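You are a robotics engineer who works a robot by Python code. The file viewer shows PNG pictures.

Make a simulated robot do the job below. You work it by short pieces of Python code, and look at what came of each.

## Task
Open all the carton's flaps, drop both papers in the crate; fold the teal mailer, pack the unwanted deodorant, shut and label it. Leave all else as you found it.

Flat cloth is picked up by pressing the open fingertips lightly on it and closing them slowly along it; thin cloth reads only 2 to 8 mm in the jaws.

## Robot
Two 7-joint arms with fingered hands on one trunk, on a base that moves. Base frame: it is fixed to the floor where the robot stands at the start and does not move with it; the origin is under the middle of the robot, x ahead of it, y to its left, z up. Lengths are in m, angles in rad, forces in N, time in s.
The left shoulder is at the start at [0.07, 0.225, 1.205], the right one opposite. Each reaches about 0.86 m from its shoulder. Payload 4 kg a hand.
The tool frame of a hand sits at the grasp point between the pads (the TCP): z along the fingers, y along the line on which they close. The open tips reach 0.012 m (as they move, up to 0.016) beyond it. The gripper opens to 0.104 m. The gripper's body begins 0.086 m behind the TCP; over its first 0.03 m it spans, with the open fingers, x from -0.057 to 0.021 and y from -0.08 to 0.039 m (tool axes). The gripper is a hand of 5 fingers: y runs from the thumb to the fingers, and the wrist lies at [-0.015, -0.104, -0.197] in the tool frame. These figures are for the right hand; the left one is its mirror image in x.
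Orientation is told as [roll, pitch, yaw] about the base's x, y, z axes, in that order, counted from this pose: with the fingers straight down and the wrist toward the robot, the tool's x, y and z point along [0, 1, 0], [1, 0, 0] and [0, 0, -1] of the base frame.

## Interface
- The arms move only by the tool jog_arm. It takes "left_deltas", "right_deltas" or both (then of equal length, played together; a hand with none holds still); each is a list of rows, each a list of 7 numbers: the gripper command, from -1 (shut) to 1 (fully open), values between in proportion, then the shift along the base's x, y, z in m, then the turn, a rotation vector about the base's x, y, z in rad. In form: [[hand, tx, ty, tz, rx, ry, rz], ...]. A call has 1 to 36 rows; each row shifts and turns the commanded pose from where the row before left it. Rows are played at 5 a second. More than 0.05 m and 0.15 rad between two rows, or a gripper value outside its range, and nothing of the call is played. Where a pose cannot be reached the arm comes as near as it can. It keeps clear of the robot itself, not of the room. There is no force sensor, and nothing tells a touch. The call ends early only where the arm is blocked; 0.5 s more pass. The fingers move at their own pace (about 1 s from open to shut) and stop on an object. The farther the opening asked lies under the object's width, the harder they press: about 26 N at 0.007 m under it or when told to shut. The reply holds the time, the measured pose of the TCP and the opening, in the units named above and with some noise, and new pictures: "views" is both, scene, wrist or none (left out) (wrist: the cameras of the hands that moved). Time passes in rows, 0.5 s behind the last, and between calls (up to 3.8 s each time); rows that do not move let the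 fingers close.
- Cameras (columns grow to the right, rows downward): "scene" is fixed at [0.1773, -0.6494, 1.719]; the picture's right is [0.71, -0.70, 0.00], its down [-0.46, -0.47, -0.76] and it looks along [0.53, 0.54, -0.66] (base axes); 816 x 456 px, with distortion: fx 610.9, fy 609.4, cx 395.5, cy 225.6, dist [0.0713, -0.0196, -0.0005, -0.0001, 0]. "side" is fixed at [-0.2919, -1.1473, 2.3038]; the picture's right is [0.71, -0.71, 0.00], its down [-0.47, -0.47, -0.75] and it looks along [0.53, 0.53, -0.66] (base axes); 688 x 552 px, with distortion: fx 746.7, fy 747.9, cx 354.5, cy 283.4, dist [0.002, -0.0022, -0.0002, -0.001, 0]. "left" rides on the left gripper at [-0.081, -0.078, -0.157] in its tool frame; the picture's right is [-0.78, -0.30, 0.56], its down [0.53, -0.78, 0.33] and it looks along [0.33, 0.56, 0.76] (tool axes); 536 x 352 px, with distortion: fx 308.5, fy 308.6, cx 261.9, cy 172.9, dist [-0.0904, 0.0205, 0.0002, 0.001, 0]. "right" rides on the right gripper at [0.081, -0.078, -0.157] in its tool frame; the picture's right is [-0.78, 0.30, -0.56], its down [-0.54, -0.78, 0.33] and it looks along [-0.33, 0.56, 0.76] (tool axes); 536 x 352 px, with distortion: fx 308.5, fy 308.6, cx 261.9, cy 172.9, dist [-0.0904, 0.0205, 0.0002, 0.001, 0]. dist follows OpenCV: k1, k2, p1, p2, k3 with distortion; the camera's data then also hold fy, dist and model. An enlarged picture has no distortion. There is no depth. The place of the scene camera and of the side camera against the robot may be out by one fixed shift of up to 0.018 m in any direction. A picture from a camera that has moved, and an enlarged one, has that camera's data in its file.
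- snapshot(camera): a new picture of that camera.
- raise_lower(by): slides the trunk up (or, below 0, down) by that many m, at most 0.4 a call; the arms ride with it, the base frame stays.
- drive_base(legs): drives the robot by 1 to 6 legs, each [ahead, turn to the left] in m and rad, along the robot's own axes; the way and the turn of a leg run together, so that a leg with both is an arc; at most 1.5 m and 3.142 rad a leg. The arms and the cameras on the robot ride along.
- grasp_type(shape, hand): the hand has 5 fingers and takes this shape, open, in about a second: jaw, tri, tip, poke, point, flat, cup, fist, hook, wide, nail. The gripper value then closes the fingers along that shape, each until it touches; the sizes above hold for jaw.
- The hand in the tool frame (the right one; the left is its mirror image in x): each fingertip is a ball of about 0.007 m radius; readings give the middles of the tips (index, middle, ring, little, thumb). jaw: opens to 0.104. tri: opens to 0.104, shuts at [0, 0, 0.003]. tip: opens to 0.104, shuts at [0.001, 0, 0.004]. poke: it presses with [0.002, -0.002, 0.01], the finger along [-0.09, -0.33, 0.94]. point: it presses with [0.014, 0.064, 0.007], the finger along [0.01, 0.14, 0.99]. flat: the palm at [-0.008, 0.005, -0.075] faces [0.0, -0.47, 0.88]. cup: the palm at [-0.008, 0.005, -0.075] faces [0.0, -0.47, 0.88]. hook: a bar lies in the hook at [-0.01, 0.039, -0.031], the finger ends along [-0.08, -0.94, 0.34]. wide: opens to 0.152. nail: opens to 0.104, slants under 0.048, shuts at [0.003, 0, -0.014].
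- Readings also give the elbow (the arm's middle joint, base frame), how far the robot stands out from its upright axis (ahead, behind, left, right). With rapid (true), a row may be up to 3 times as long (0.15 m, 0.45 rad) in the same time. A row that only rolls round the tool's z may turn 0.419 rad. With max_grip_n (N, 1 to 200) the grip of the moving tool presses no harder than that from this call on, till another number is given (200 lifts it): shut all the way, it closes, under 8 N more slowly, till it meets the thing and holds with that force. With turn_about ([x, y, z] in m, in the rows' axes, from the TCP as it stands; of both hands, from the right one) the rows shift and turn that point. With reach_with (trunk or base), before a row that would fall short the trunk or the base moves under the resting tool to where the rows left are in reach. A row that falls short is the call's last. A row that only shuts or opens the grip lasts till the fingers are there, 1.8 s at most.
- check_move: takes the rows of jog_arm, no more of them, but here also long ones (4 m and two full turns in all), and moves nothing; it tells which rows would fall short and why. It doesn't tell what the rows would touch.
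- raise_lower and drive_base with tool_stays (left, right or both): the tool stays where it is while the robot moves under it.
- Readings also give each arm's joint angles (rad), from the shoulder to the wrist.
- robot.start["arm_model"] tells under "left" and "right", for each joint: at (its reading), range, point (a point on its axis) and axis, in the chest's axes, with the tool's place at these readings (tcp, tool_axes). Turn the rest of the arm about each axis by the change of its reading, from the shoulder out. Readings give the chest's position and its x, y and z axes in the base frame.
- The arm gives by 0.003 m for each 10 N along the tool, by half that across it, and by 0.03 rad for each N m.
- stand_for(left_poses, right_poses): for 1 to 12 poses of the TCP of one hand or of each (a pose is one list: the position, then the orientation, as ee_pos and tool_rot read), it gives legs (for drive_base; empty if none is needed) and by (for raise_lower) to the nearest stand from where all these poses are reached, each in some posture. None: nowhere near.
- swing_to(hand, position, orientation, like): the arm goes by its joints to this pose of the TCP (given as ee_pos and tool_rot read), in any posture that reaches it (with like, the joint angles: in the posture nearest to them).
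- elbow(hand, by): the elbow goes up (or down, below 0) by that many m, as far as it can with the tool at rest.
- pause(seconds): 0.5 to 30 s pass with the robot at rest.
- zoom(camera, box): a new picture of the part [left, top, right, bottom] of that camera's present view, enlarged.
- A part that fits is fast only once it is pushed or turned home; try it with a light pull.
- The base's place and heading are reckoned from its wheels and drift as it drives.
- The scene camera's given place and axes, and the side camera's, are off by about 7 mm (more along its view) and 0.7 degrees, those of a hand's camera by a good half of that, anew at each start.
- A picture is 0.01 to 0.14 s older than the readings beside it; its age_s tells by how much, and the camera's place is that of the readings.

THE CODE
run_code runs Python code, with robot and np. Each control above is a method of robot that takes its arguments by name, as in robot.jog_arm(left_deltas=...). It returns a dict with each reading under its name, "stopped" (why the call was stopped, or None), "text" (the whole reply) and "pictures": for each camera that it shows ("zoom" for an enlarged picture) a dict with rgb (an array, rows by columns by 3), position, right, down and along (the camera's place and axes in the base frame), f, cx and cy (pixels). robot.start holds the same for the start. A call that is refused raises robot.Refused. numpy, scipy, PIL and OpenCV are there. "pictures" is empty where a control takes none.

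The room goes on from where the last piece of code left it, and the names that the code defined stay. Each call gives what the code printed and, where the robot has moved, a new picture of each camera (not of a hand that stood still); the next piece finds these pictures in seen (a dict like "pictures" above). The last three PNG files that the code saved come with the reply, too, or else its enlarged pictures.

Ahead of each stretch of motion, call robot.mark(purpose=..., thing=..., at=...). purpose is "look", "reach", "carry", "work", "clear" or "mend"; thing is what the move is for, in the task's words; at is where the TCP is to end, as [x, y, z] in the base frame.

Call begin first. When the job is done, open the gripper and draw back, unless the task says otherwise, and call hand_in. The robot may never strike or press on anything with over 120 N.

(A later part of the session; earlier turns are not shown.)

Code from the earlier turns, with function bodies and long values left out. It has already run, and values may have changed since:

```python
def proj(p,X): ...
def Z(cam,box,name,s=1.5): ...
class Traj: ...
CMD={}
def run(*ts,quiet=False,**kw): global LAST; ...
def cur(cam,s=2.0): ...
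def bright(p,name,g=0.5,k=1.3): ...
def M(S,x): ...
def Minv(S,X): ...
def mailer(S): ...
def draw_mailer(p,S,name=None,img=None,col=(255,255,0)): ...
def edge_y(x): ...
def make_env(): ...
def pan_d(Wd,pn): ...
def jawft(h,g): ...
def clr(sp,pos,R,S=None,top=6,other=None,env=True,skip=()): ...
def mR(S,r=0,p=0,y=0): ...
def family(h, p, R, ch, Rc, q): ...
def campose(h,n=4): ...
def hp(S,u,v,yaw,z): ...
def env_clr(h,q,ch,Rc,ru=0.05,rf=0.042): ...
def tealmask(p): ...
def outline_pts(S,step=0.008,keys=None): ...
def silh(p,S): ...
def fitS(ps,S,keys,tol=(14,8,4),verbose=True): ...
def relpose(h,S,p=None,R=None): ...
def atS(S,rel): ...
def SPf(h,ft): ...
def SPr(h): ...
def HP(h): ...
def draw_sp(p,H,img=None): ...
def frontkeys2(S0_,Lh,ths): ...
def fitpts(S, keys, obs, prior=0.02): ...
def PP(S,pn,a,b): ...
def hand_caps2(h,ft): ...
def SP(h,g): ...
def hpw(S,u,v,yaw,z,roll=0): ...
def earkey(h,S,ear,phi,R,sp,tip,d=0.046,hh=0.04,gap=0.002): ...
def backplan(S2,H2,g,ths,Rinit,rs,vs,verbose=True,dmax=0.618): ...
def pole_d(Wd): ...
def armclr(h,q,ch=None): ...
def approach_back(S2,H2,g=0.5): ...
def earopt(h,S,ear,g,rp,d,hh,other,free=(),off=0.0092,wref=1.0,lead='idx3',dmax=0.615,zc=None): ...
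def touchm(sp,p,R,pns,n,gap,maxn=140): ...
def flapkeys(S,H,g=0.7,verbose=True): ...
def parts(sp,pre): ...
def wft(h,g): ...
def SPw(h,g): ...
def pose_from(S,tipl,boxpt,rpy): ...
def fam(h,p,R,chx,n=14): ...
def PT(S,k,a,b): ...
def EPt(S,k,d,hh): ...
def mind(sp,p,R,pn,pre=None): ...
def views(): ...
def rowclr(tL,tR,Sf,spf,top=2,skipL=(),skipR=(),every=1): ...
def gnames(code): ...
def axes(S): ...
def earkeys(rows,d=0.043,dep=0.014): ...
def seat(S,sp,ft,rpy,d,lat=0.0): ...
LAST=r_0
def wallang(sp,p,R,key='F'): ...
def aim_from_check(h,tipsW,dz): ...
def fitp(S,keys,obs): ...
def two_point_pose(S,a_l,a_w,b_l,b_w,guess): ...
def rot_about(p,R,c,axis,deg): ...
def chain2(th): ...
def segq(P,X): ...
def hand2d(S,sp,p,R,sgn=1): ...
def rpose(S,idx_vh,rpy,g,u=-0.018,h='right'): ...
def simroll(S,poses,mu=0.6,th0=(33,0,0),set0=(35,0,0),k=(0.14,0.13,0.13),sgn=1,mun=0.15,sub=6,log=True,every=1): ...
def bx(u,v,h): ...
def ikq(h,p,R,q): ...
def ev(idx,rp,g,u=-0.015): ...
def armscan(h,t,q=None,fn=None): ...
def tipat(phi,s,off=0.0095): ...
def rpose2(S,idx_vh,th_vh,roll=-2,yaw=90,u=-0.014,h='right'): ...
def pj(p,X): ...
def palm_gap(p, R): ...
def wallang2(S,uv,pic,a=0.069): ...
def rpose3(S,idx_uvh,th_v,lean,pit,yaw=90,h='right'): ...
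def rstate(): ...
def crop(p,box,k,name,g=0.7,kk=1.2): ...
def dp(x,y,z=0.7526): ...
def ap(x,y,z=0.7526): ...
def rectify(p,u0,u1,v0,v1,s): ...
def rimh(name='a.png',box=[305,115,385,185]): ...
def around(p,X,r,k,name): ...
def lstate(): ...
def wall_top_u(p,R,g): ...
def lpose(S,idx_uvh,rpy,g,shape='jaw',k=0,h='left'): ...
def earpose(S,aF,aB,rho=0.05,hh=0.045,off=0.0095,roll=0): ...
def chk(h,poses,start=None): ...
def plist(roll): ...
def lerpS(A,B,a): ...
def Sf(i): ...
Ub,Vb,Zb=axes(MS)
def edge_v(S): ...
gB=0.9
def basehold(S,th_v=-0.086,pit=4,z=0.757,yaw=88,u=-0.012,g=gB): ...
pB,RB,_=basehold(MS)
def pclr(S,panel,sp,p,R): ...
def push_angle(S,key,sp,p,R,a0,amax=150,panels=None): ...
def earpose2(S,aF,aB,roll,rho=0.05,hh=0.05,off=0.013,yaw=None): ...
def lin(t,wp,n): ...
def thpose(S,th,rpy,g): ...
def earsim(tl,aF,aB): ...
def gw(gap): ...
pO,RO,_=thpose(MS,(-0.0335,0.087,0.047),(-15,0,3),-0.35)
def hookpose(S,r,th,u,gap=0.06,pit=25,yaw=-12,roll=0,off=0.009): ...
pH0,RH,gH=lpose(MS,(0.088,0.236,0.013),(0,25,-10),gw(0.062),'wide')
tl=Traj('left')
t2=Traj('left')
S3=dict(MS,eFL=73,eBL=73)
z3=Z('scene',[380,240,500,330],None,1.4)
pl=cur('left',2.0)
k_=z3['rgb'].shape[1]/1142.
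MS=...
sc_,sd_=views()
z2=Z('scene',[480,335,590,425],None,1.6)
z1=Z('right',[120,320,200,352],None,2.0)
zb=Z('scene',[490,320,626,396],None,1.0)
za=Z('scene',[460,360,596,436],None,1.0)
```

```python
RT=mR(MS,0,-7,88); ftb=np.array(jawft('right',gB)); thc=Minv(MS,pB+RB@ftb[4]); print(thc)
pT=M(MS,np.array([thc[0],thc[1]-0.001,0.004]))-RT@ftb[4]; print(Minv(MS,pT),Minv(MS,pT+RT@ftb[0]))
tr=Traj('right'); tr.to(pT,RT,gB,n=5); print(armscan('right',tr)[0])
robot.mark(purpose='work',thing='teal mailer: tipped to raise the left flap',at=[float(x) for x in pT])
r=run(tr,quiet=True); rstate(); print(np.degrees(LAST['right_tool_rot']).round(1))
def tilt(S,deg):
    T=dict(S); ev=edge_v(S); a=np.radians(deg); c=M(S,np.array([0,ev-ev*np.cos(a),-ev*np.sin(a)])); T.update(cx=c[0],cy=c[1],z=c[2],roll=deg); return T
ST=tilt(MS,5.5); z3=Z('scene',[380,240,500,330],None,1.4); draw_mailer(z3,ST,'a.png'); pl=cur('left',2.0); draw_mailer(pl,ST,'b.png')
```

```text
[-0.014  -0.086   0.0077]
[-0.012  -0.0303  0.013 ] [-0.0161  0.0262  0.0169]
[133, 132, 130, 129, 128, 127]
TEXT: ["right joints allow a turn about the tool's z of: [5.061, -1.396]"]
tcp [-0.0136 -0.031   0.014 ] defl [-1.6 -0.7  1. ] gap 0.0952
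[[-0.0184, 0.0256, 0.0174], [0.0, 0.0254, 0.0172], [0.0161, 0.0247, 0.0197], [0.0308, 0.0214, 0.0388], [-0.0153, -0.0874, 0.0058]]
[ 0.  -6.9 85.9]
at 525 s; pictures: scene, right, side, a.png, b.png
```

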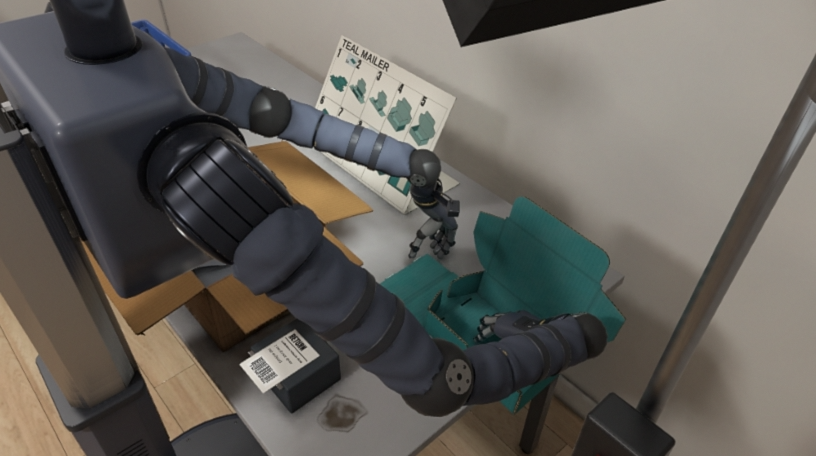

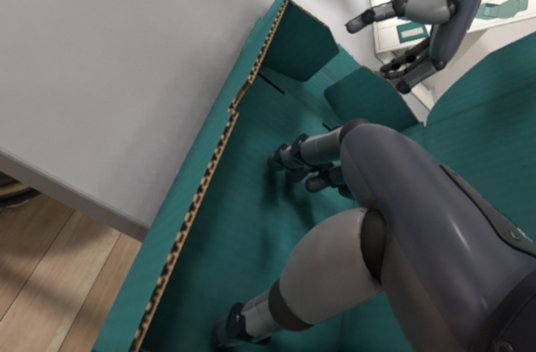

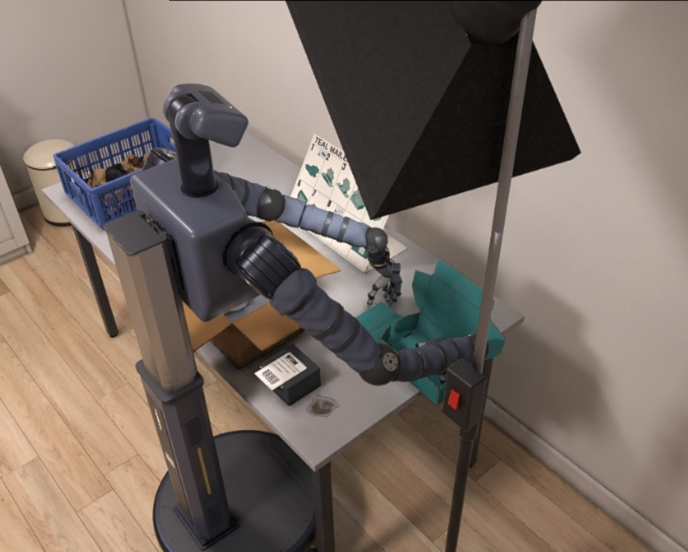

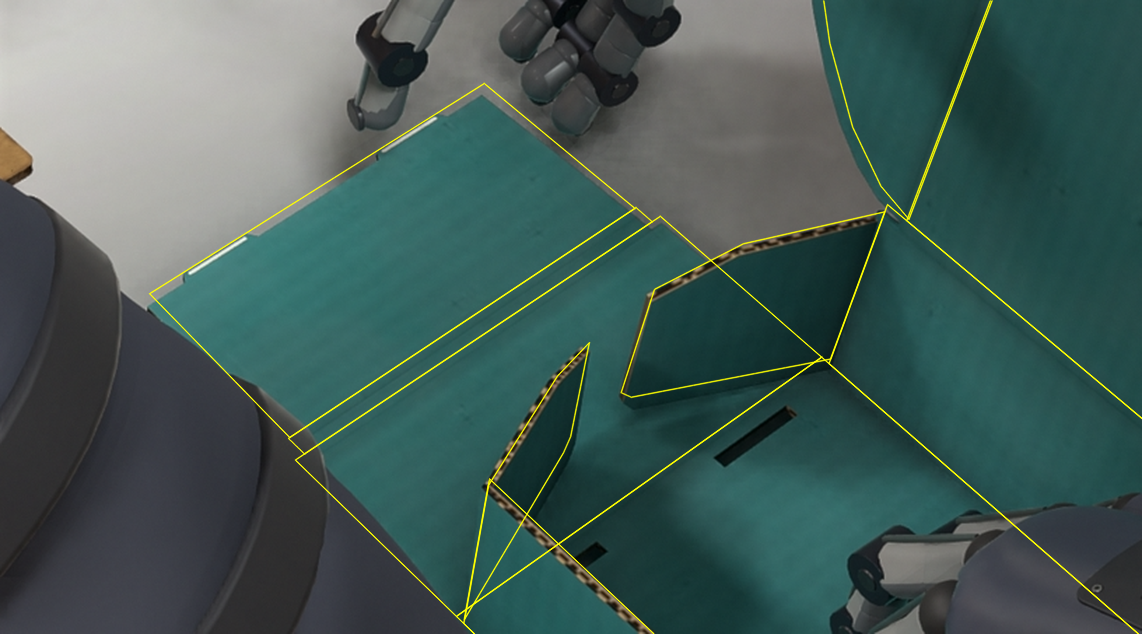

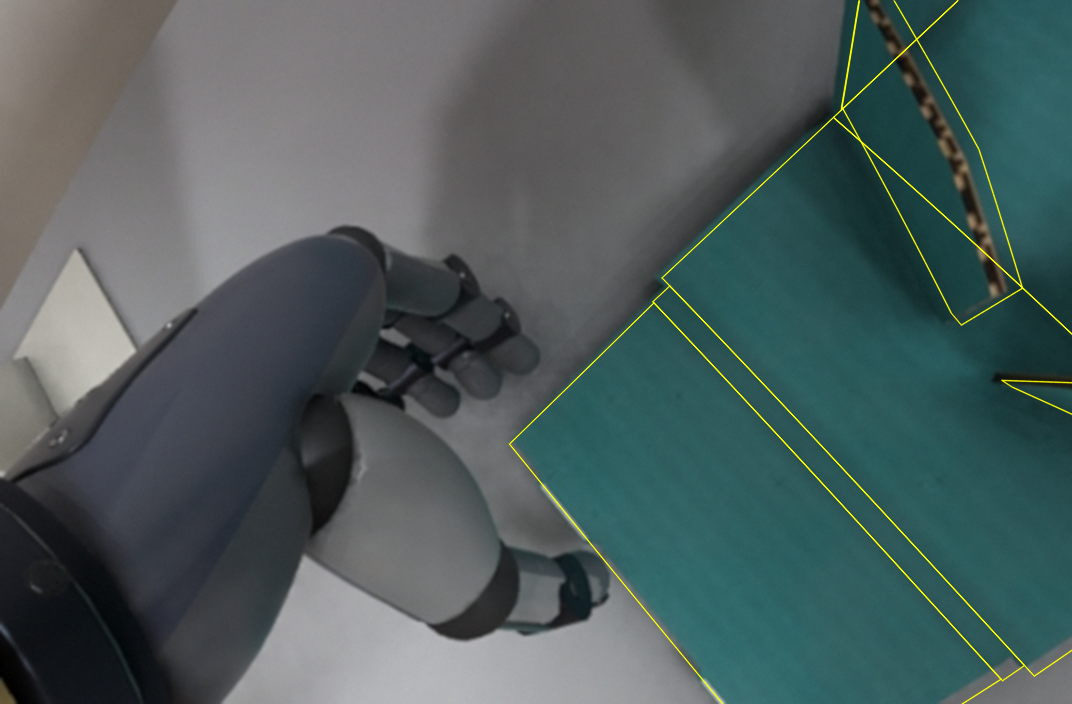

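```python
pH1,_,_=lpose(MS,(0.0675,0.236,0.0115),(0,25,-10),gH,'wide')
tl=Traj('left'); tl.via([(pH1+0.014*Ub,RH,gH),(pH1,RH,gH)],n=4,v=0.008,smooth=0.003)
ST=tilt(MS,4.8); ST['L']=-1
print(clr(SPw('left',gH),pH1,RH,ST,top=4))
def rth(S,th,pit,g,yaw=89,roll=0): return lpose(S,th,(roll,pit,yaw),g,'jaw',k=4,h='right')
SH=dict(MS,L=9)
WR=[rth(MS,(-0.014,-0.06,0.028),-16,1.0),rth(MS,(-0.014,-0.01,0.036),-24,1.0),rth(MS,(-0.014,0.040,0.034),-23,1.0),rth(MS,(-0.014,0.043,0.018),-14,1.0)]
tr=Traj('right'); tr.via(WR,v=0.026,w=0.1,smooth=0.012,ease=(True,False)); lin(tr,rth(MS,(-0.014,0.041,0.003),-12,1.0),2)
for i in range(len(tr.p)):
    ft=np.array(jawft('right',tr.g[i])); print(i,np.round(Minv(MS,tr.p[i]+tr.R[i]@ft[0]),3),clr(SP('right',tr.g[i]),tr.p[i],tr.R[i],SH,top=4,other=(SPw('left',gH),pH1,RH)))
print(armscan('right',tr)[0]); print(robot.check_move(right_deltas=tr.rows())['text'][:100])
WD=[rth(MS,(-0.014,0.036,0.003),-10,0.55),rth(MS,(-0.014,0.028,0.003),0,0.2)]
t3=Traj('right',[tr.p[-1],tr.R[-1],1.0]); lin(t3,WD[0],3); lin(t3,WD[1],3)
aF,aB=69,69
for i in range(len(t3.p)):
    p,R,g=t3.p[i],t3.R[i],t3.g[i]; sp=SP('right',g); aF,nF=push_angle(MS,'eFL',sp,p,R,aF); aB,nB=push_angle(MS,'eBL',sp,p,R,aB); ft=np.array(jawft('right',g))
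    print(i,round(g,2),aF,nF,aB,nB,np.round(Minv(MS,p+R@ft[0]),3),'flap max',[a for a in range(0,90,2) if min(pclr(dict(MS,L=a),k,sp,p,R)[0] for k in ('L','L1','L2'))>0.002][-1:])
```

```text
-1.1 L2 idx3- | 0.5 L2 idx2+ | 1.9 table midN+ | 2.5 table idxN+
0 [-0.016  0.026  0.017] -4.5 base th3+ | -2.0 base thN+ | 7.9 base mid3+ | 8.3 base midN+
1 [-0.017  0.035  0.03 ] 3.0 base th3+ | 5.1 base thN+ | 19.3 R2 thN- | 21.2 base mid3+
2 [-0.018  0.052  0.054] 15.9 base th3+ | 17.4 base thN+ | 20.2 table th3+ | 26.5 table thN+
3 [-0.018  0.072  0.069] 22.5 base th3+ | 23.5 base thN+ | 24.8 table th3+ | 25.8 table thN+
4 [-0.018  0.094  0.08 ] 26.1 base th3+ | 26.5 base thN+ | 28.4 table th3+ | 28.8 table thN+
5 [-0.018  0.118  0.082] 19.0 eFL idx3+ | 22.1 eFL idxN+ | 22.5 eBL ringN+ | 22.6 eBL ring3+
6 [-0.018  0.142  0.08 ] 16.7 eFL idx3- | 17.3 eBL ring3- | 20.0 eBL mid3+ | 22.2 eFL mid3-
7 [-0.018  0.154  0.066] 12.6 eBL ring3- | 14.2 eFL idx2- | 14.2 eFL idx3- | 15.6 eFL mid3-
8 [-0.018  0.159  0.046] 5.6 eFL idx2- | 8.0 eFL idx3- | 8.6 eBL ring2- | 9.5 base th3+
9 [-0.018  0.158  0.036] 0.3 eFL idx2- | 2.0 base th3+ | 3.7 eFL idx1- | 3.8 base thN+
10 [-0.018  0.158  0.027] -5.5 base th3+ | -4.6 eFL idx2- | -4.2 eFL idx1- | -3.2 table th3+
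[128, 127, 127, 133, 142, 153, 164, 169, 171, 174, 176]
every row is in reach
right fingertips at the last pose, as now bent (base frame): [[0.804, -0.105, 
0 1.0 76 idx1 72 lit2 [-0.018  0.158  0.027] flap max [18]
1 0.85 77 idx1 78 lit2 [-0.018  0.149  0.024] flap max [18]
2 0.7 83 idx1 86 lit2 [-0.018  0.14   0.021] flap max [16]
3 0.55 91 idx1 94 lit2 [-0.018  0.13   0.019] flap max [16]
4 0.43 98 idx1 101 lit1 [-0.018  0.122  0.013] flap max [0]
5 0.32 104 idx1 109 lit1 [-0.019  0.114  0.007] flap max []
6 0.2 110 idx1 115 lit1 [-0.019  0.105  0.002] flap max []
at 525 s; pictures: scene, side
```

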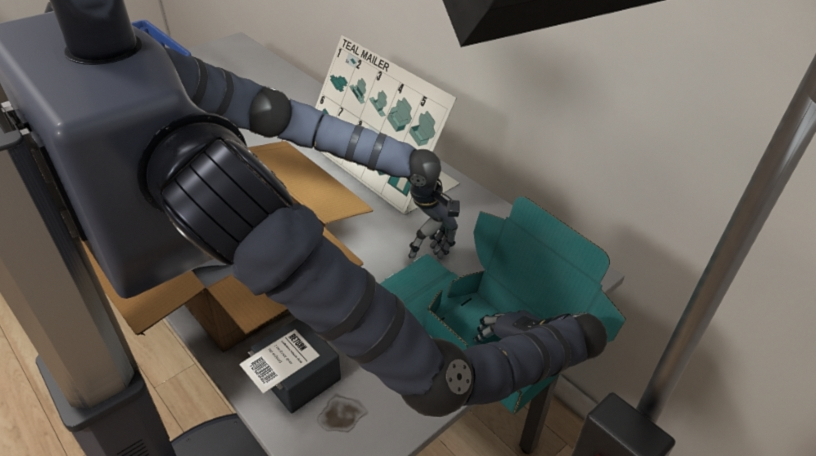

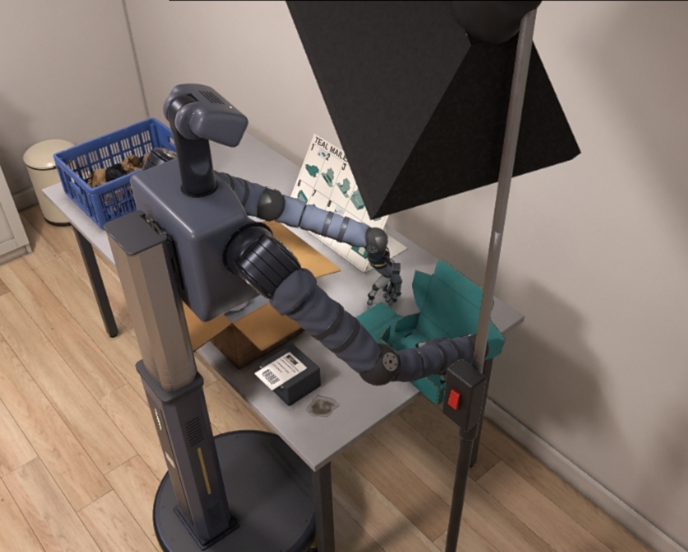

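```python
robot.mark(purpose='reach',thing='teal mailer: left side flap',at=[float(x) for x in pH1])
r=run(tl,quiet=True); lstate()
tr=Traj('right'); tr.via(WR[:3]+[rth(MS,(-0.014,0.043,0.018),-16,1.0)],v=0.026,w=0.1,smooth=0.012,ease=(True,False)); lin(tr,rth(MS,(-0.014,0.042,0.002),-15,1.0),2)
robot.mark(purpose='reach',thing='teal mailer: left ears held in',at=[float(x) for x in tr.p[-1]])
r=run(tr,quiet=True,max_grip_n=26); rstate(); lstate()
SH=dict(MS,L=8); z3=Z('scene',[380,240,500,330],None,1.4); draw_mailer(z3,SH,'a.png'); pl=cur('left',2.0); draw_mailer(pl,SH,'b.png')
```

```text
TEXT: ["left joints allow a turn about the tool's z of: [1.047, -0.698]"]
L tcp [0.0361 0.2478 0.0311] defl [0.1 0.1 0.5] gap 0.0624
[[0.0669, 0.236, 0.0117], [0.0711, 0.2534, 0.0116], [0.0761, 0.2685, 0.0149], [0.0846, 0.2815, 0.0244], [0.0006, 0.2536, 0.0445]]
TEXT: ["right joints allow a turn about the tool's z of: [2.443, -1.745]"]
tcp [-0.0143  0.1002  0.0251] defl [-1.3  0.8  5.6] gap 0.0953
[[-0.0201, 0.1584, 0.037], [-0.0024, 0.1582, 0.0352], [0.0143, 0.1582, 0.0394], [0.0286, 0.15, 0.0577], [-0.0164, 0.0419, 0.0088]]
L tcp [0.0365 0.2475 0.031 ] defl [ 0.4 -0.2  0.4] gap 0.063
[[0.0684, 0.235, 0.0111], [0.0714, 0.2531, 0.0115], [0.0764, 0.2682, 0.0148], [0.0848, 0.2819, 0.0253], [0.0001, 0.2543, 0.0448]]
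at 531 s; pictures: scene, right, left, side, a.png, b.png
```

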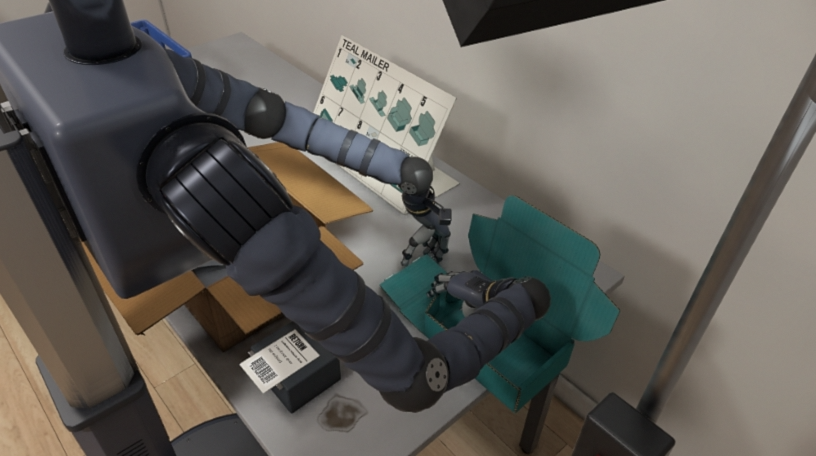

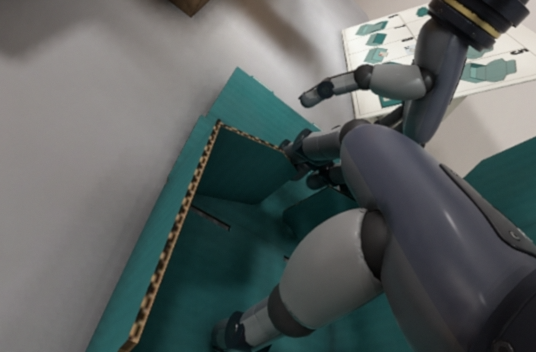

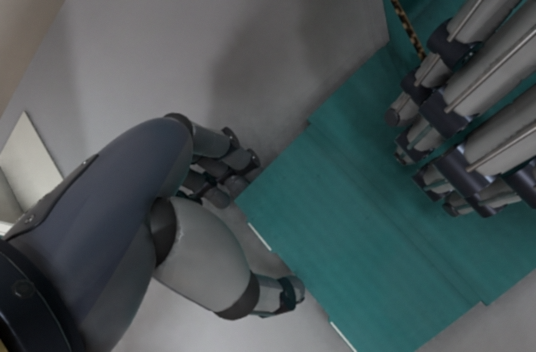

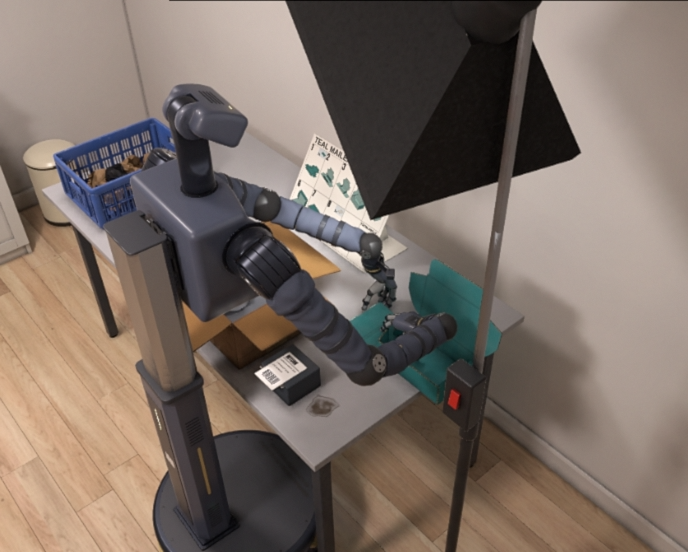

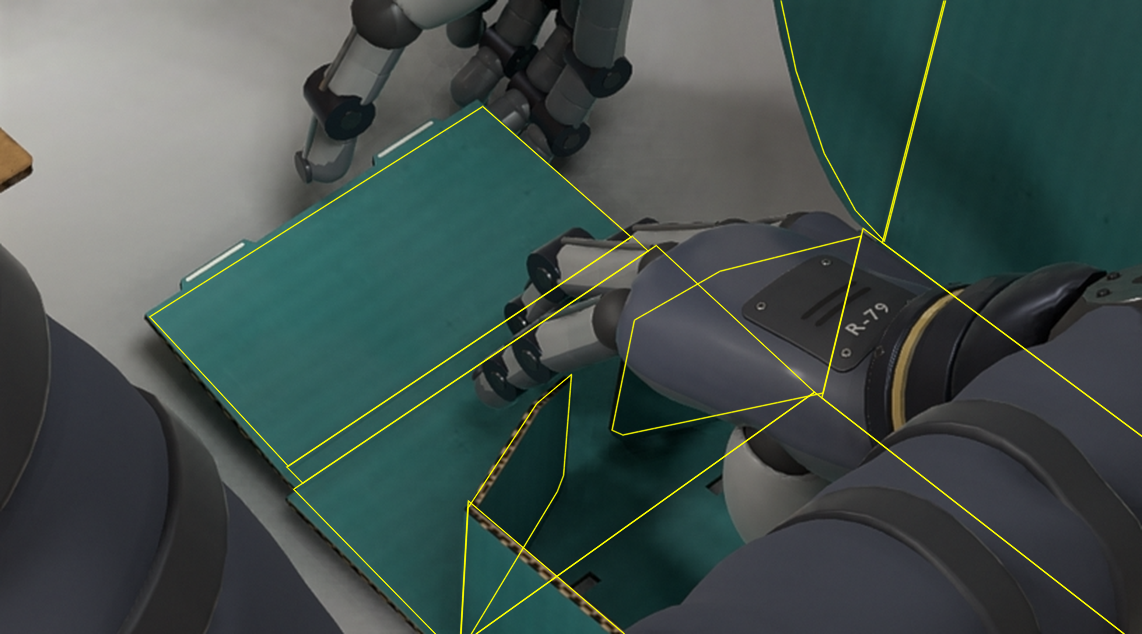

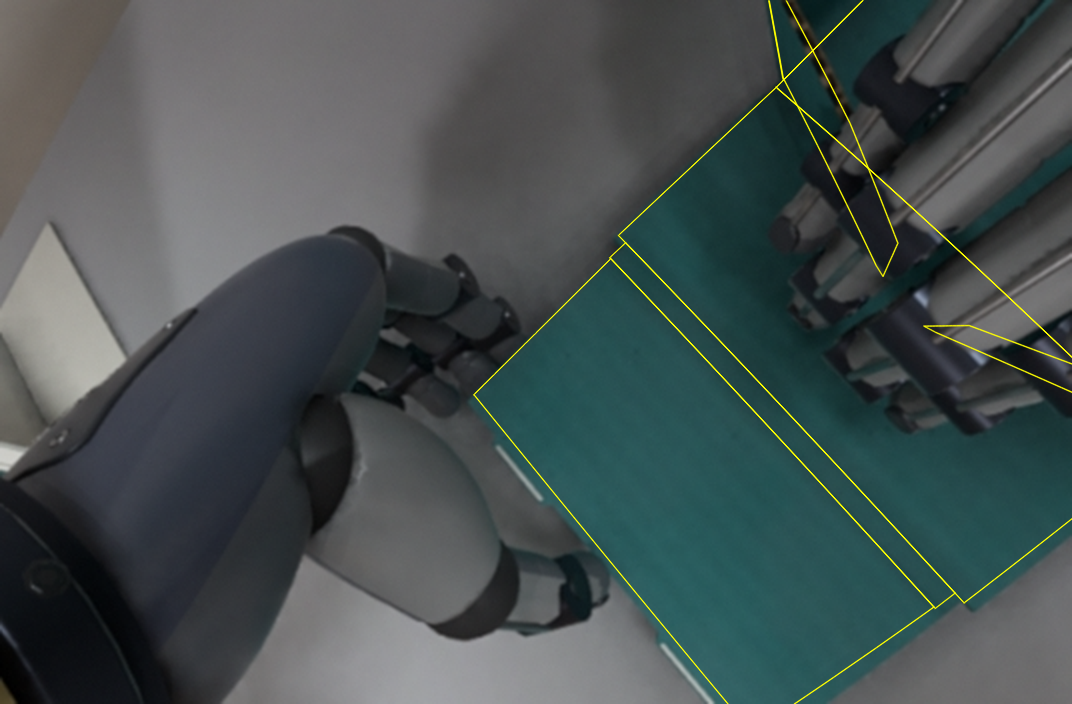

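```python
def earhold(g,dh=0.030):
    span=0.015+(g+1)*0.052; return rth(MS,(-0.014,0.042,0.002),-np.degrees(np.arcsin(dh/span)),g)
tr=Traj('right'); lin(tr,earhold(0.8),1); lin(tr,earhold(0.58),1); tr.hold(1)
robot.mark(purpose='work',thing='teal mailer: left ears held in',at=[float(x) for x in earhold(0.15)[0]])
r=run(tr,quiet=True); rstate(); print(LAST['right_fingertips'])
ft=np.array(LAST['right_fingertips'])
if ft[0,1]-ft[4,1]<0.103:
    tr=Traj('right'); lin(tr,earhold(0.36),1); lin(tr,earhold(0.14,0.028),1); tr.hold(1)
    r=run(tr,quiet=True); rstate()
SH=dict(MS,L=8,eFL=100,eBL=100); pr=cur('right',2.0); draw_mailer(pr,SH,'a.png'); z3=Z('scene',[380,240,500,330],None,1.4); draw_mailer(z3,SH,'b.png')
```

```text
TEXT: ["right joints allow a turn about the tool's z of: [2.618, -1.571]"]
tcp [-0.0139  0.0865  0.0249] defl [-0.8 -1.5  5.6] gap 0.076
[[-0.0194, 0.1245, 0.0314], [-0.0018, 0.1316, 0.0344], [0.0148, 0.13, 0.0376], [0.0288, 0.1294, 0.0553], [-0.0151, 0.0541, 0.0097]]
[[0.0061, 0.0382, 0.0048], [-0.0113, 0.0461, 0.0041], [-0.028, 0.0458, 0.0007], [-0.042, 0.0506, -0.0164], [0.0006, -0.0354, 0.0052]]
TEXT: ["right joints allow a turn about the tool's z of: [3.142, -1.396]"]
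tcp [-0.0131  0.0787  0.0256] defl [0.4 2.8 7.2] gap 0.0551
[[-0.0189, 0.115, 0.0356], [-0.0023, 0.1137, 0.036], [0.0156, 0.1123, 0.0397], [0.0297, 0.1102, 0.0513], [-0.014, 0.051, 0.0108]]
at 534 s; pictures: scene, right, side, a.png, b.png
```

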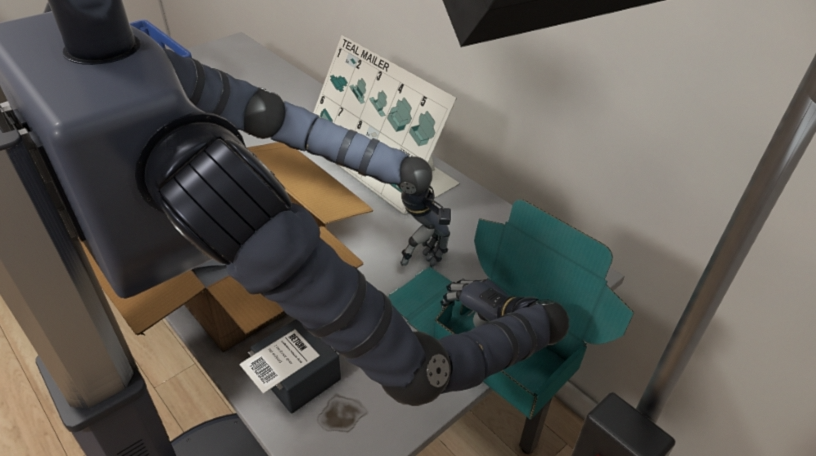

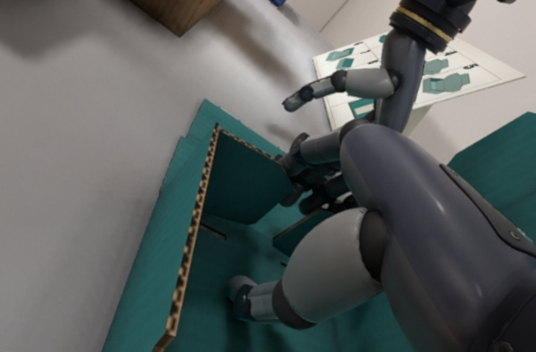

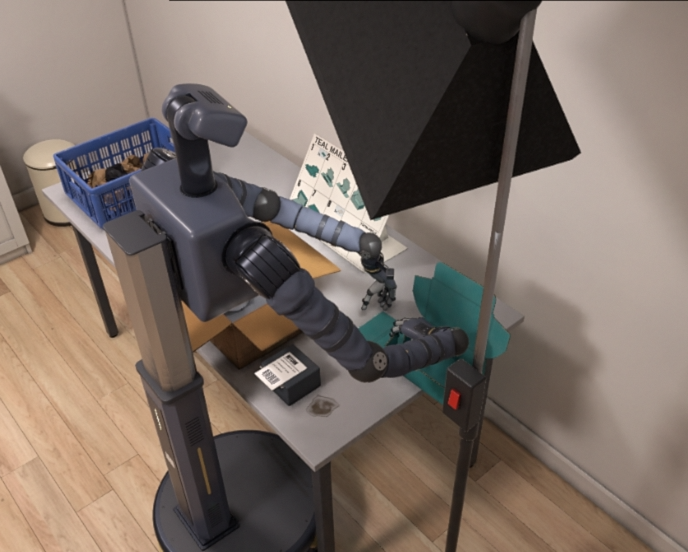

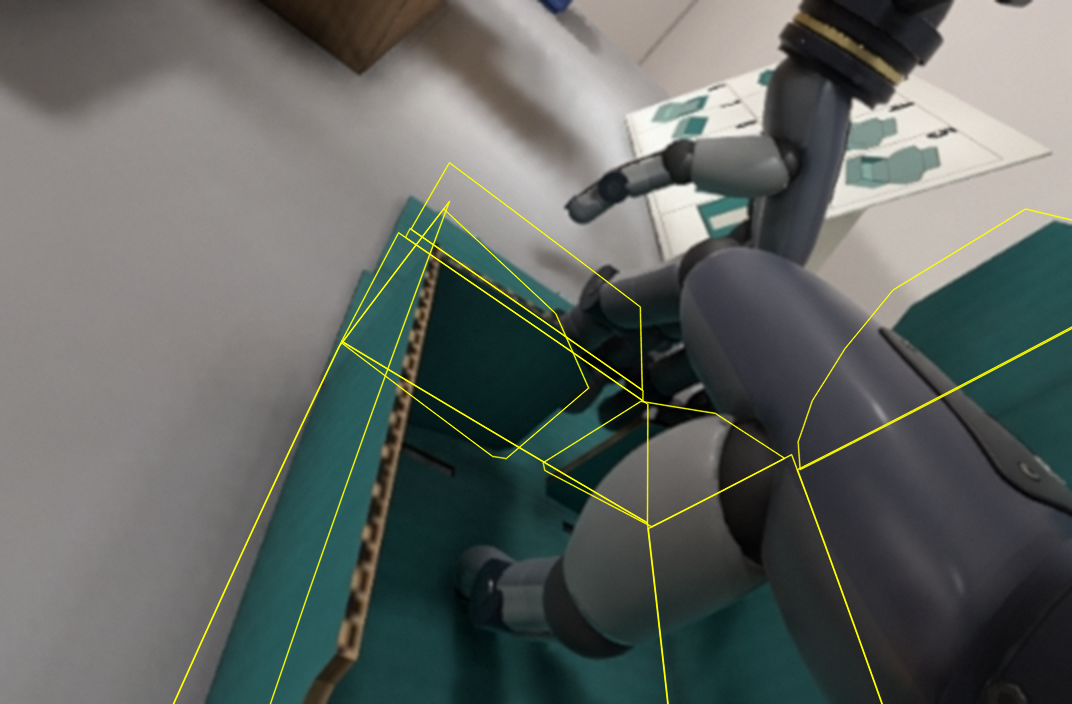

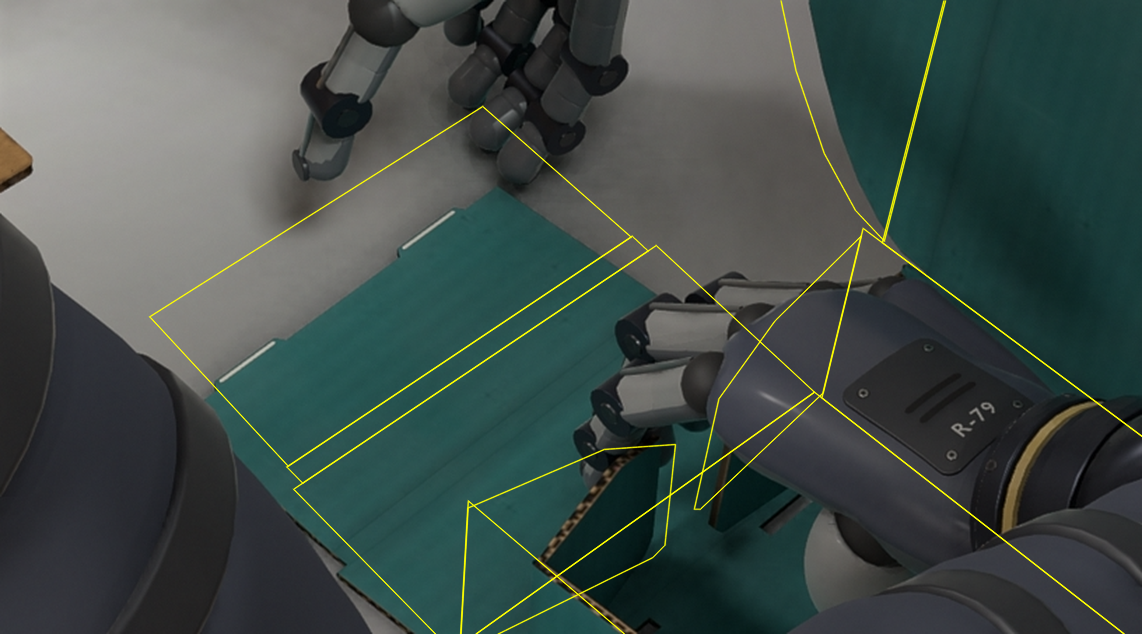

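```python
sc_,sd_=views(); S_=dict(MS,cx=0.821,cy=-0.283,yaw=1.5,eFL=73,eBL=83)
S_=fitS([sc_,sd_],S_,['cx','cy','yaw','B','lid'],tol=(14,8,4)); 
k_=z3['rgb'].shape[1]/1142.
S2=fitp(S_,['cx','cy','yaw'],[(z3,np.array([499,187])*k_,'L2',0.065,0.068 if PT(S_,'L2',0.065,0.068)[0]>PT(S_,'L2',0.065,-0.068)[0] else -0.068),(z3,np.array([205,396])*k_,'L2',0.065,-0.068 if PT(S_,'L2',0.065,0.068)[0]>PT(S_,'L2',0.065,-0.068)[0] else 0.068)])
MS=dict(S_); Ub,Vb,Zb=axes(MS); print('edge',[round(Minv(MS,np.array([x,edge_y(x),0.75]))[1],4) for x in (0.745,0.89)])
draw_mailer(z3,MS,'a.png'); draw_mailer(pr,MS,'b.png'); rstate()
def byfinger(S,key,sp,p,R):
    C_,r_,n_=sp; d,hh,dep=pan_d(p+C_@R.T,mailer(S)[key]); d=d-r_; return {k:round(d[n_==k].min()*1000,1) for k in ('idx1','idx2','idx3','mid3','ring1','ring2','ring3','lit1','lit2','lit3','palm','th1') if d[n_==k].min()<0.008}
for g,pit,fv in ((0.4,-8,0.148),(0.4,-12,0.148),(0.1,-10,0.148),(-0.3,-14,0.112),(-0.3,-20,0.112),(0.1,-12,0.112)):
    R=mR(MS,0,pit,89); ft=np.array(jawft('right',g)); d=Minv(MS,M(MS,np.zeros(3))+R@(ft[0]-ft[4])); p=M(MS,np.array([-0.014,fv-d[1],0.0097]))-R@ft[4]; sp=SP('right',g)
    aF,_=push_angle(MS,'eFL',sp,p,R,69) if fv>0.14 else push_angle(MS,'eFL',sp,p,R,92); aB,_=push_angle(MS,'eBL',sp,p,R,69) if fv>0.14 else push_angle(MS,'eBL',sp,p,R,92); T=dict(MS,eFL=aF,eBL=aB)
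    print(g,pit,'tip h %.3f'%(0.0097+d[2]),aF,byfinger(T,'eFL',sp,p,R),aB,byfinger(T,'eBL',sp,p,R),'flap',[a for a in range(0,90,2) if min(pclr(dict(MS,L=a),k,sp,p,R)[0] for k in ('L','L1','L2'))>0.002][-1:])
```

```text
{'cx': 0.822, 'cy': -0.2821, 'yaw': 0.7339, 'B': 83.1802, 'lid': -0.4854} inliers 279 of 375
{'cx': np.float64(0.833), 'cy': np.float64(-0.28), 'yaw': np.float64(1.511)} [  8.  -11.5  -7.5   9.8]
edge [np.float64(-0.0272), np.float64(-0.035)]
tcp [-0.0135  0.1011  0.0256] defl [0.4 2.8 7.2] gap 0.0551
[[-0.0173, 0.1376, 0.0356], [-0.0008, 0.1354, 0.036], [0.0171, 0.1331, 0.0397], [0.031, 0.1302, 0.0513], [-0.0158, 0.0735, 0.0108]]
0.4 -8 tip h 0.021 69 {'idx1': np.float64(4.5), 'idx2': np.float64(4.0), 'idx3': np.float64(5.2), 'mid3': np.float64(4.6)} 69 {'mid3': np.float64(7.8), 'ring1': np.float64(4.7), 'ring2': np.float64(3.2), 'ring3': np.float64(3.1), 'lit1': np.float64(5.0), 'lit2': np.float64(0.8), 'lit3': np.float64(3.9)} flap [12]
0.4 -12 tip h 0.027 69 {'idx1': np.float64(5.5), 'idx2': np.float64(2.8), 'idx3': np.float64(5.2), 'mid3': np.float64(4.6)} 70 {'ring1': np.float64(7.6), 'ring2': np.float64(2.8), 'ring3': np.float64(3.9), 'lit2': np.float64(0.7), 'lit3': np.float64(3.1)} flap [20]
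0.1 -10 tip h 0.021 69 {'idx2': np.float64(7.3), 'idx3': np.float64(5.3), 'mid3': np.float64(4.4)} 69 {'ring1': np.float64(7.6), 'ring2': np.float64(6.0), 'ring3': np.float64(2.8), 'lit1': np.float64(7.3), 'lit2': np.float64(3.4), 'lit3': np.float64(4.0)} flap [12]
-0.3 -14 tip h 0.021 99 {'idx1': np.float64(1.6), 'idx2': np.float64(2.6), 'idx3': np.float64(0.1), 'mid3': np.float64(2.6)} 105 {'ring3': np.float64(7.2), 'lit1': np.float64(3.7), 'lit2': np.float64(1.7), 'lit3': np.float64(0.4)} flap [64]
-0.3 -20 tip h 0.026 100 {'idx1': np.float64(1.4), 'idx2': np.float64(0.3), 'idx3': np.float64(1.1), 'mid3': np.float64(3.9)} 107 {'lit1': np.float64(5.7), 'lit2': np.float64(0.1), 'lit3': np.float64(0.5)} flap [68]
0.1 -12 tip h 0.024 100 {'idx1': np.float64(1.0), 'idx2': np.float64(0.9), 'idx3': np.float64(1.1), 'mid3': np.float64(4.0)} 106 {'lit1': np.float64(4.6), 'lit2': np.float64(0.1), 'lit3': np.float64(0.6)} flap [66]
at 534 s; pictures: a.png, b.png
```

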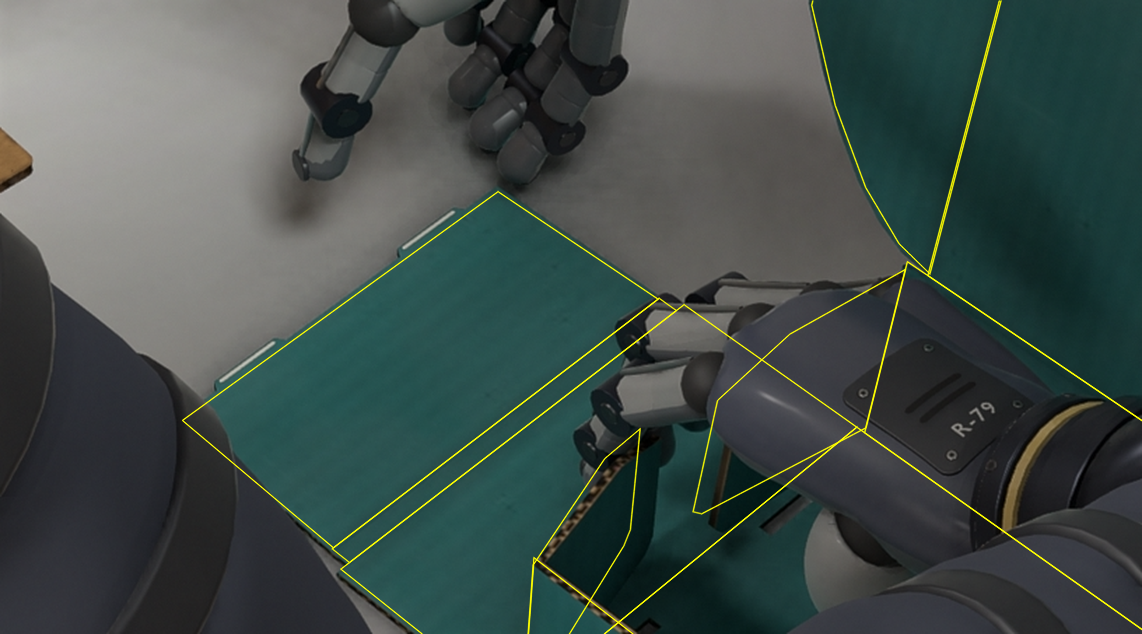

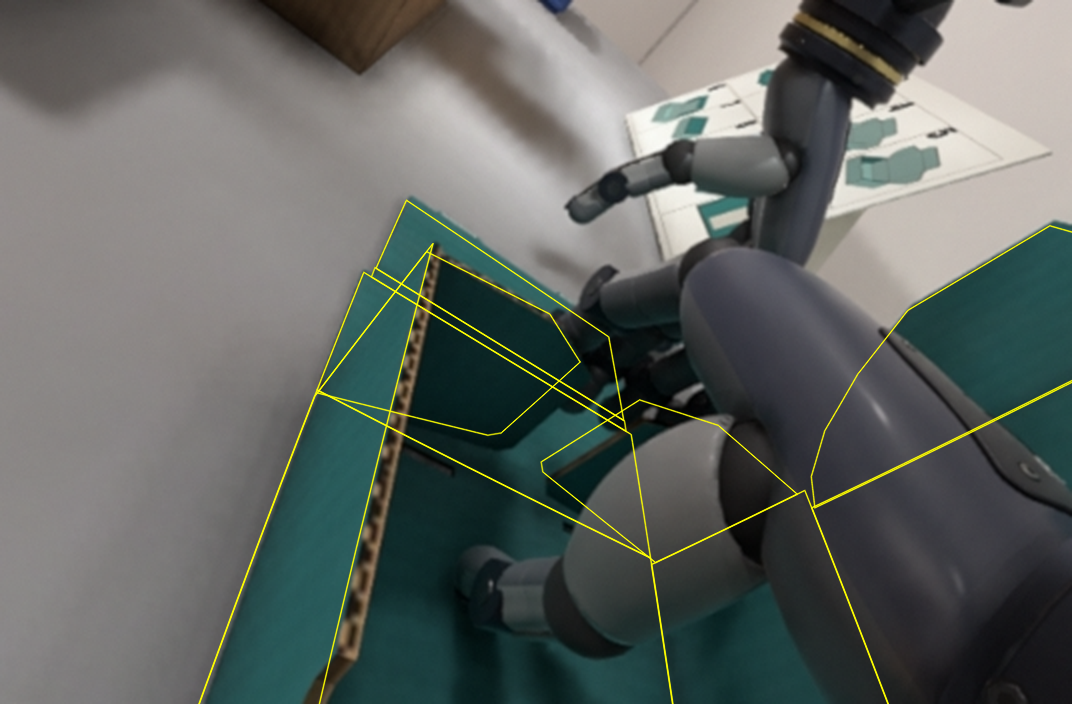

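```python
MS.update(eFL=69,eBL=69,L=0)
def W_(S,p): return M(S,np.array(p,float))
th0=Minv(MS,CMD['right'][0]+CMD['right'][1]@np.array(jawft('right',CMD['right'][2]))[4]); print(th0)
gB=0.7; ftb=np.array(jawft('right',gB))
tr=Traj('right'); lin(tr,rth(MS,(th0[0],th0[1]-0.002,0.004),-19,0.5,yaw=86),2)
tr.via([rth(MS,(-0.016,0.060,0.036),-27,0.5,yaw=87),rth(MS,(-0.015,0.0,0.036),-26,0.6,yaw=88),rth(MS,(-0.014,-0.07,0.028),-10,gB,yaw=88),rth(MS,(-0.014,-0.087,0.016),-4,gB,yaw=88)],v=0.03,w=0.12,smooth=0.012,ease=(False,True))
seesaw=rth(MS,(-0.014,-0.088,0.0025),-6.3,gB,yaw=88); nA=len(tr)
pH0,RH,gH=lpose(MS,(0.088,0.234,0.013),(0,25,-12),gw(0.062),'wide'); pH1=lpose(MS,(0.0665,0.234,0.0115),(0,25,-12),gH,'wide')[0]
tl=Traj('left'); tl.hold(3); tl.via([(CMD['left'][0]+[0.012,0,0.003],CMD['left'][1],gH),(pH0,RH,gH)],v=0.01,smooth=0.005)
lin(tr,seesaw,3); tr.hold(1)
spf={'left':lambda g:SPw('left',g),'right':lambda g:SP('right',g)}
rowclr(tl,tr,MS,spf,top=2,skipL=('table',)); print(armscan('right',tr)[0],armscan('left',tl)[0]); print(Minv(MS,seesaw[0]+seesaw[1]@ftb[0]))
print(robot.check_move(left_deltas=tl.rows())['text'][:60])
```

```text
[-0.0163  0.0645  0.002 ]
0  L 5.7 L2 idx3+ | 6.0 L2 idxN+ || R -9.5 eFL idx2+ | -7.9 eFL idx3+
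1  L 5.7 L2 idx3+ | 6.0 L2 idxN+ || R -8.1 eBL lit2+ | -7.9 eBL lit3-
2  L 5.7 L2 idx3+ | 6.0 L2 idxN+ || R -4.5 base th3+ | -3.1 table thN+
3  L 5.7 L2 idx3+ | 6.0 L2 idxN+ || R 6.1 eBL ring3- | 8.4 eFL idx3-
4  L 9.3 L2 idx3+ | 10.5 L2 idxN+ || R 13.6 eFL idx3+ | 14.5 eFL idxN+
5  L 15.0 L2 idx3+ | 17.0 L2 idxN+ || R 25.8 base thN+ | 27.2 base th3+
6  L 15.9 L2 idx3+ | 18.1 L2 idxN+ || R 23.9 base thN+ | 24.6 base th3+
7  L 15.5 L2 idx3+ | 18.0 L2 idxN+ || R 21.2 base th3+ | 21.5 base thN+
8  L 15.3 L2 idx3+ | 17.9 L2 idxN+ || R 13.6 base th3+ | 15.0 base thN+
9  L 15.3 L2 idx3+ | 17.9 L2 idxN+ || R 7.5 base th3+ | 9.3 base thN+
10  L 15.3 L2 idx3+ | 17.9 L2 idxN+ || R 3.0 base th3+ | 4.7 base thN+
11  L 15.3 L2 idx3+ | 17.9 L2 idxN+ || R -1.5 base th3+ | 0.1 base thN+
12  L 15.3 L2 idx3+ | 17.9 L2 idxN+ || R -6.0 base th3+ | 0.3 base thN-
13  L 15.3 L2 idx3+ | 17.9 L2 idxN+ || R -6.0 base th3+ | 0.3 base thN-
[175, 175, 175, 165, 154, 143, 133, 124, 121, 122, 124, 127, 129, 129] [85, 85, 85, 85, 87, 90, 92, 94, 95]
[-0.0164  0.015   0.0129]
every row is in reach
left fingertips at the last pose, as n
at 534 s; pictures: scene, side
```

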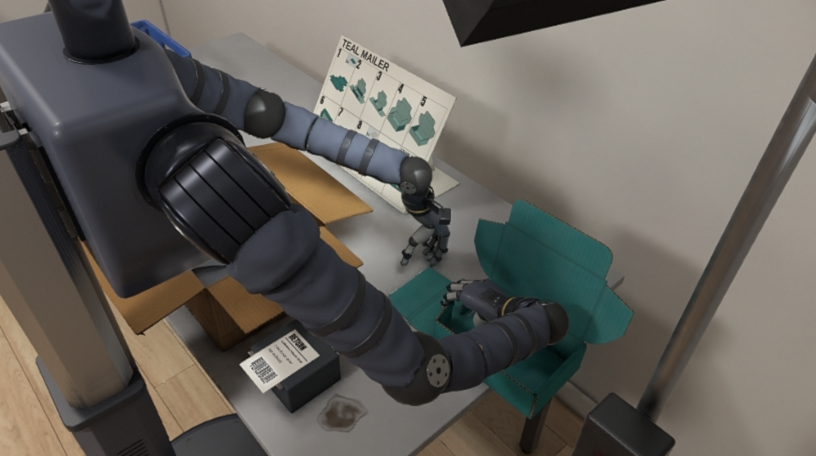

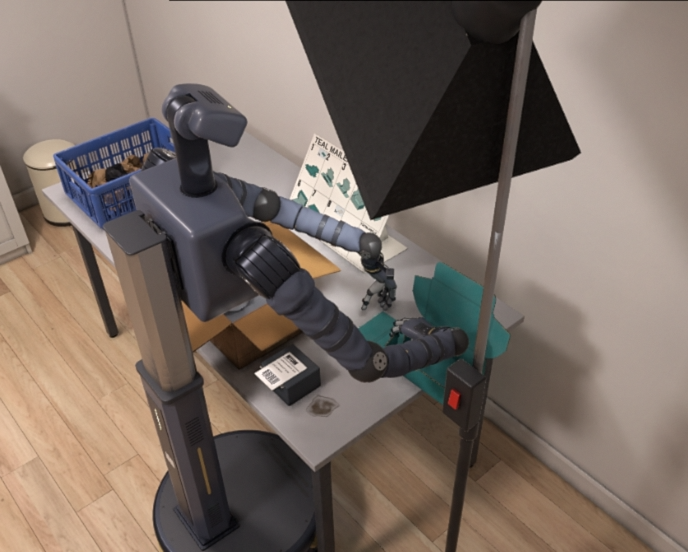

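```python
robot.mark(purpose='mend',thing='teal mailer: tipped again to raise the left flap',at=[float(x) for x in seesaw[0]])
r=run(tl,tr,quiet=True); rstate(); lstate()
ST=tilt(MS,4.6); z3=Z('scene',[385,245,505,335],None,1.4); draw_mailer(z3,ST,'a.png'); pl=cur('left',2.0); draw_mailer(pl,ST,'b.png')
```

```text
TEXT: ["left joints allow a turn about the tool's z of: [0.873, -0.524]", "right joints allow a turn about the tool's z of: [4.712, -0.524]"]
tcp [-0.013  -0.0378  0.0116] defl [-0.8 -1.5  1.2] gap 0.0887
[[-0.0174, 0.0146, 0.0143], [-0.0, 0.0124, 0.0132], [0.0165, 0.013, 0.0165], [0.0319, 0.0109, 0.0333], [-0.0159, -0.0893, 0.0032]]
L tcp [0.0566 0.2451 0.0316] defl [-0.3 -1.7 -0.5] gap 0.062
[[0.0882, 0.233, 0.0126], [0.0918, 0.2496, 0.0121], [0.0972, 0.2645, 0.0155], [0.1069, 0.2769, 0.0265], [0.0205, 0.2531, 0.0454]]
at 537 s; pictures: scene, right, left, side, a.png, b.png
```

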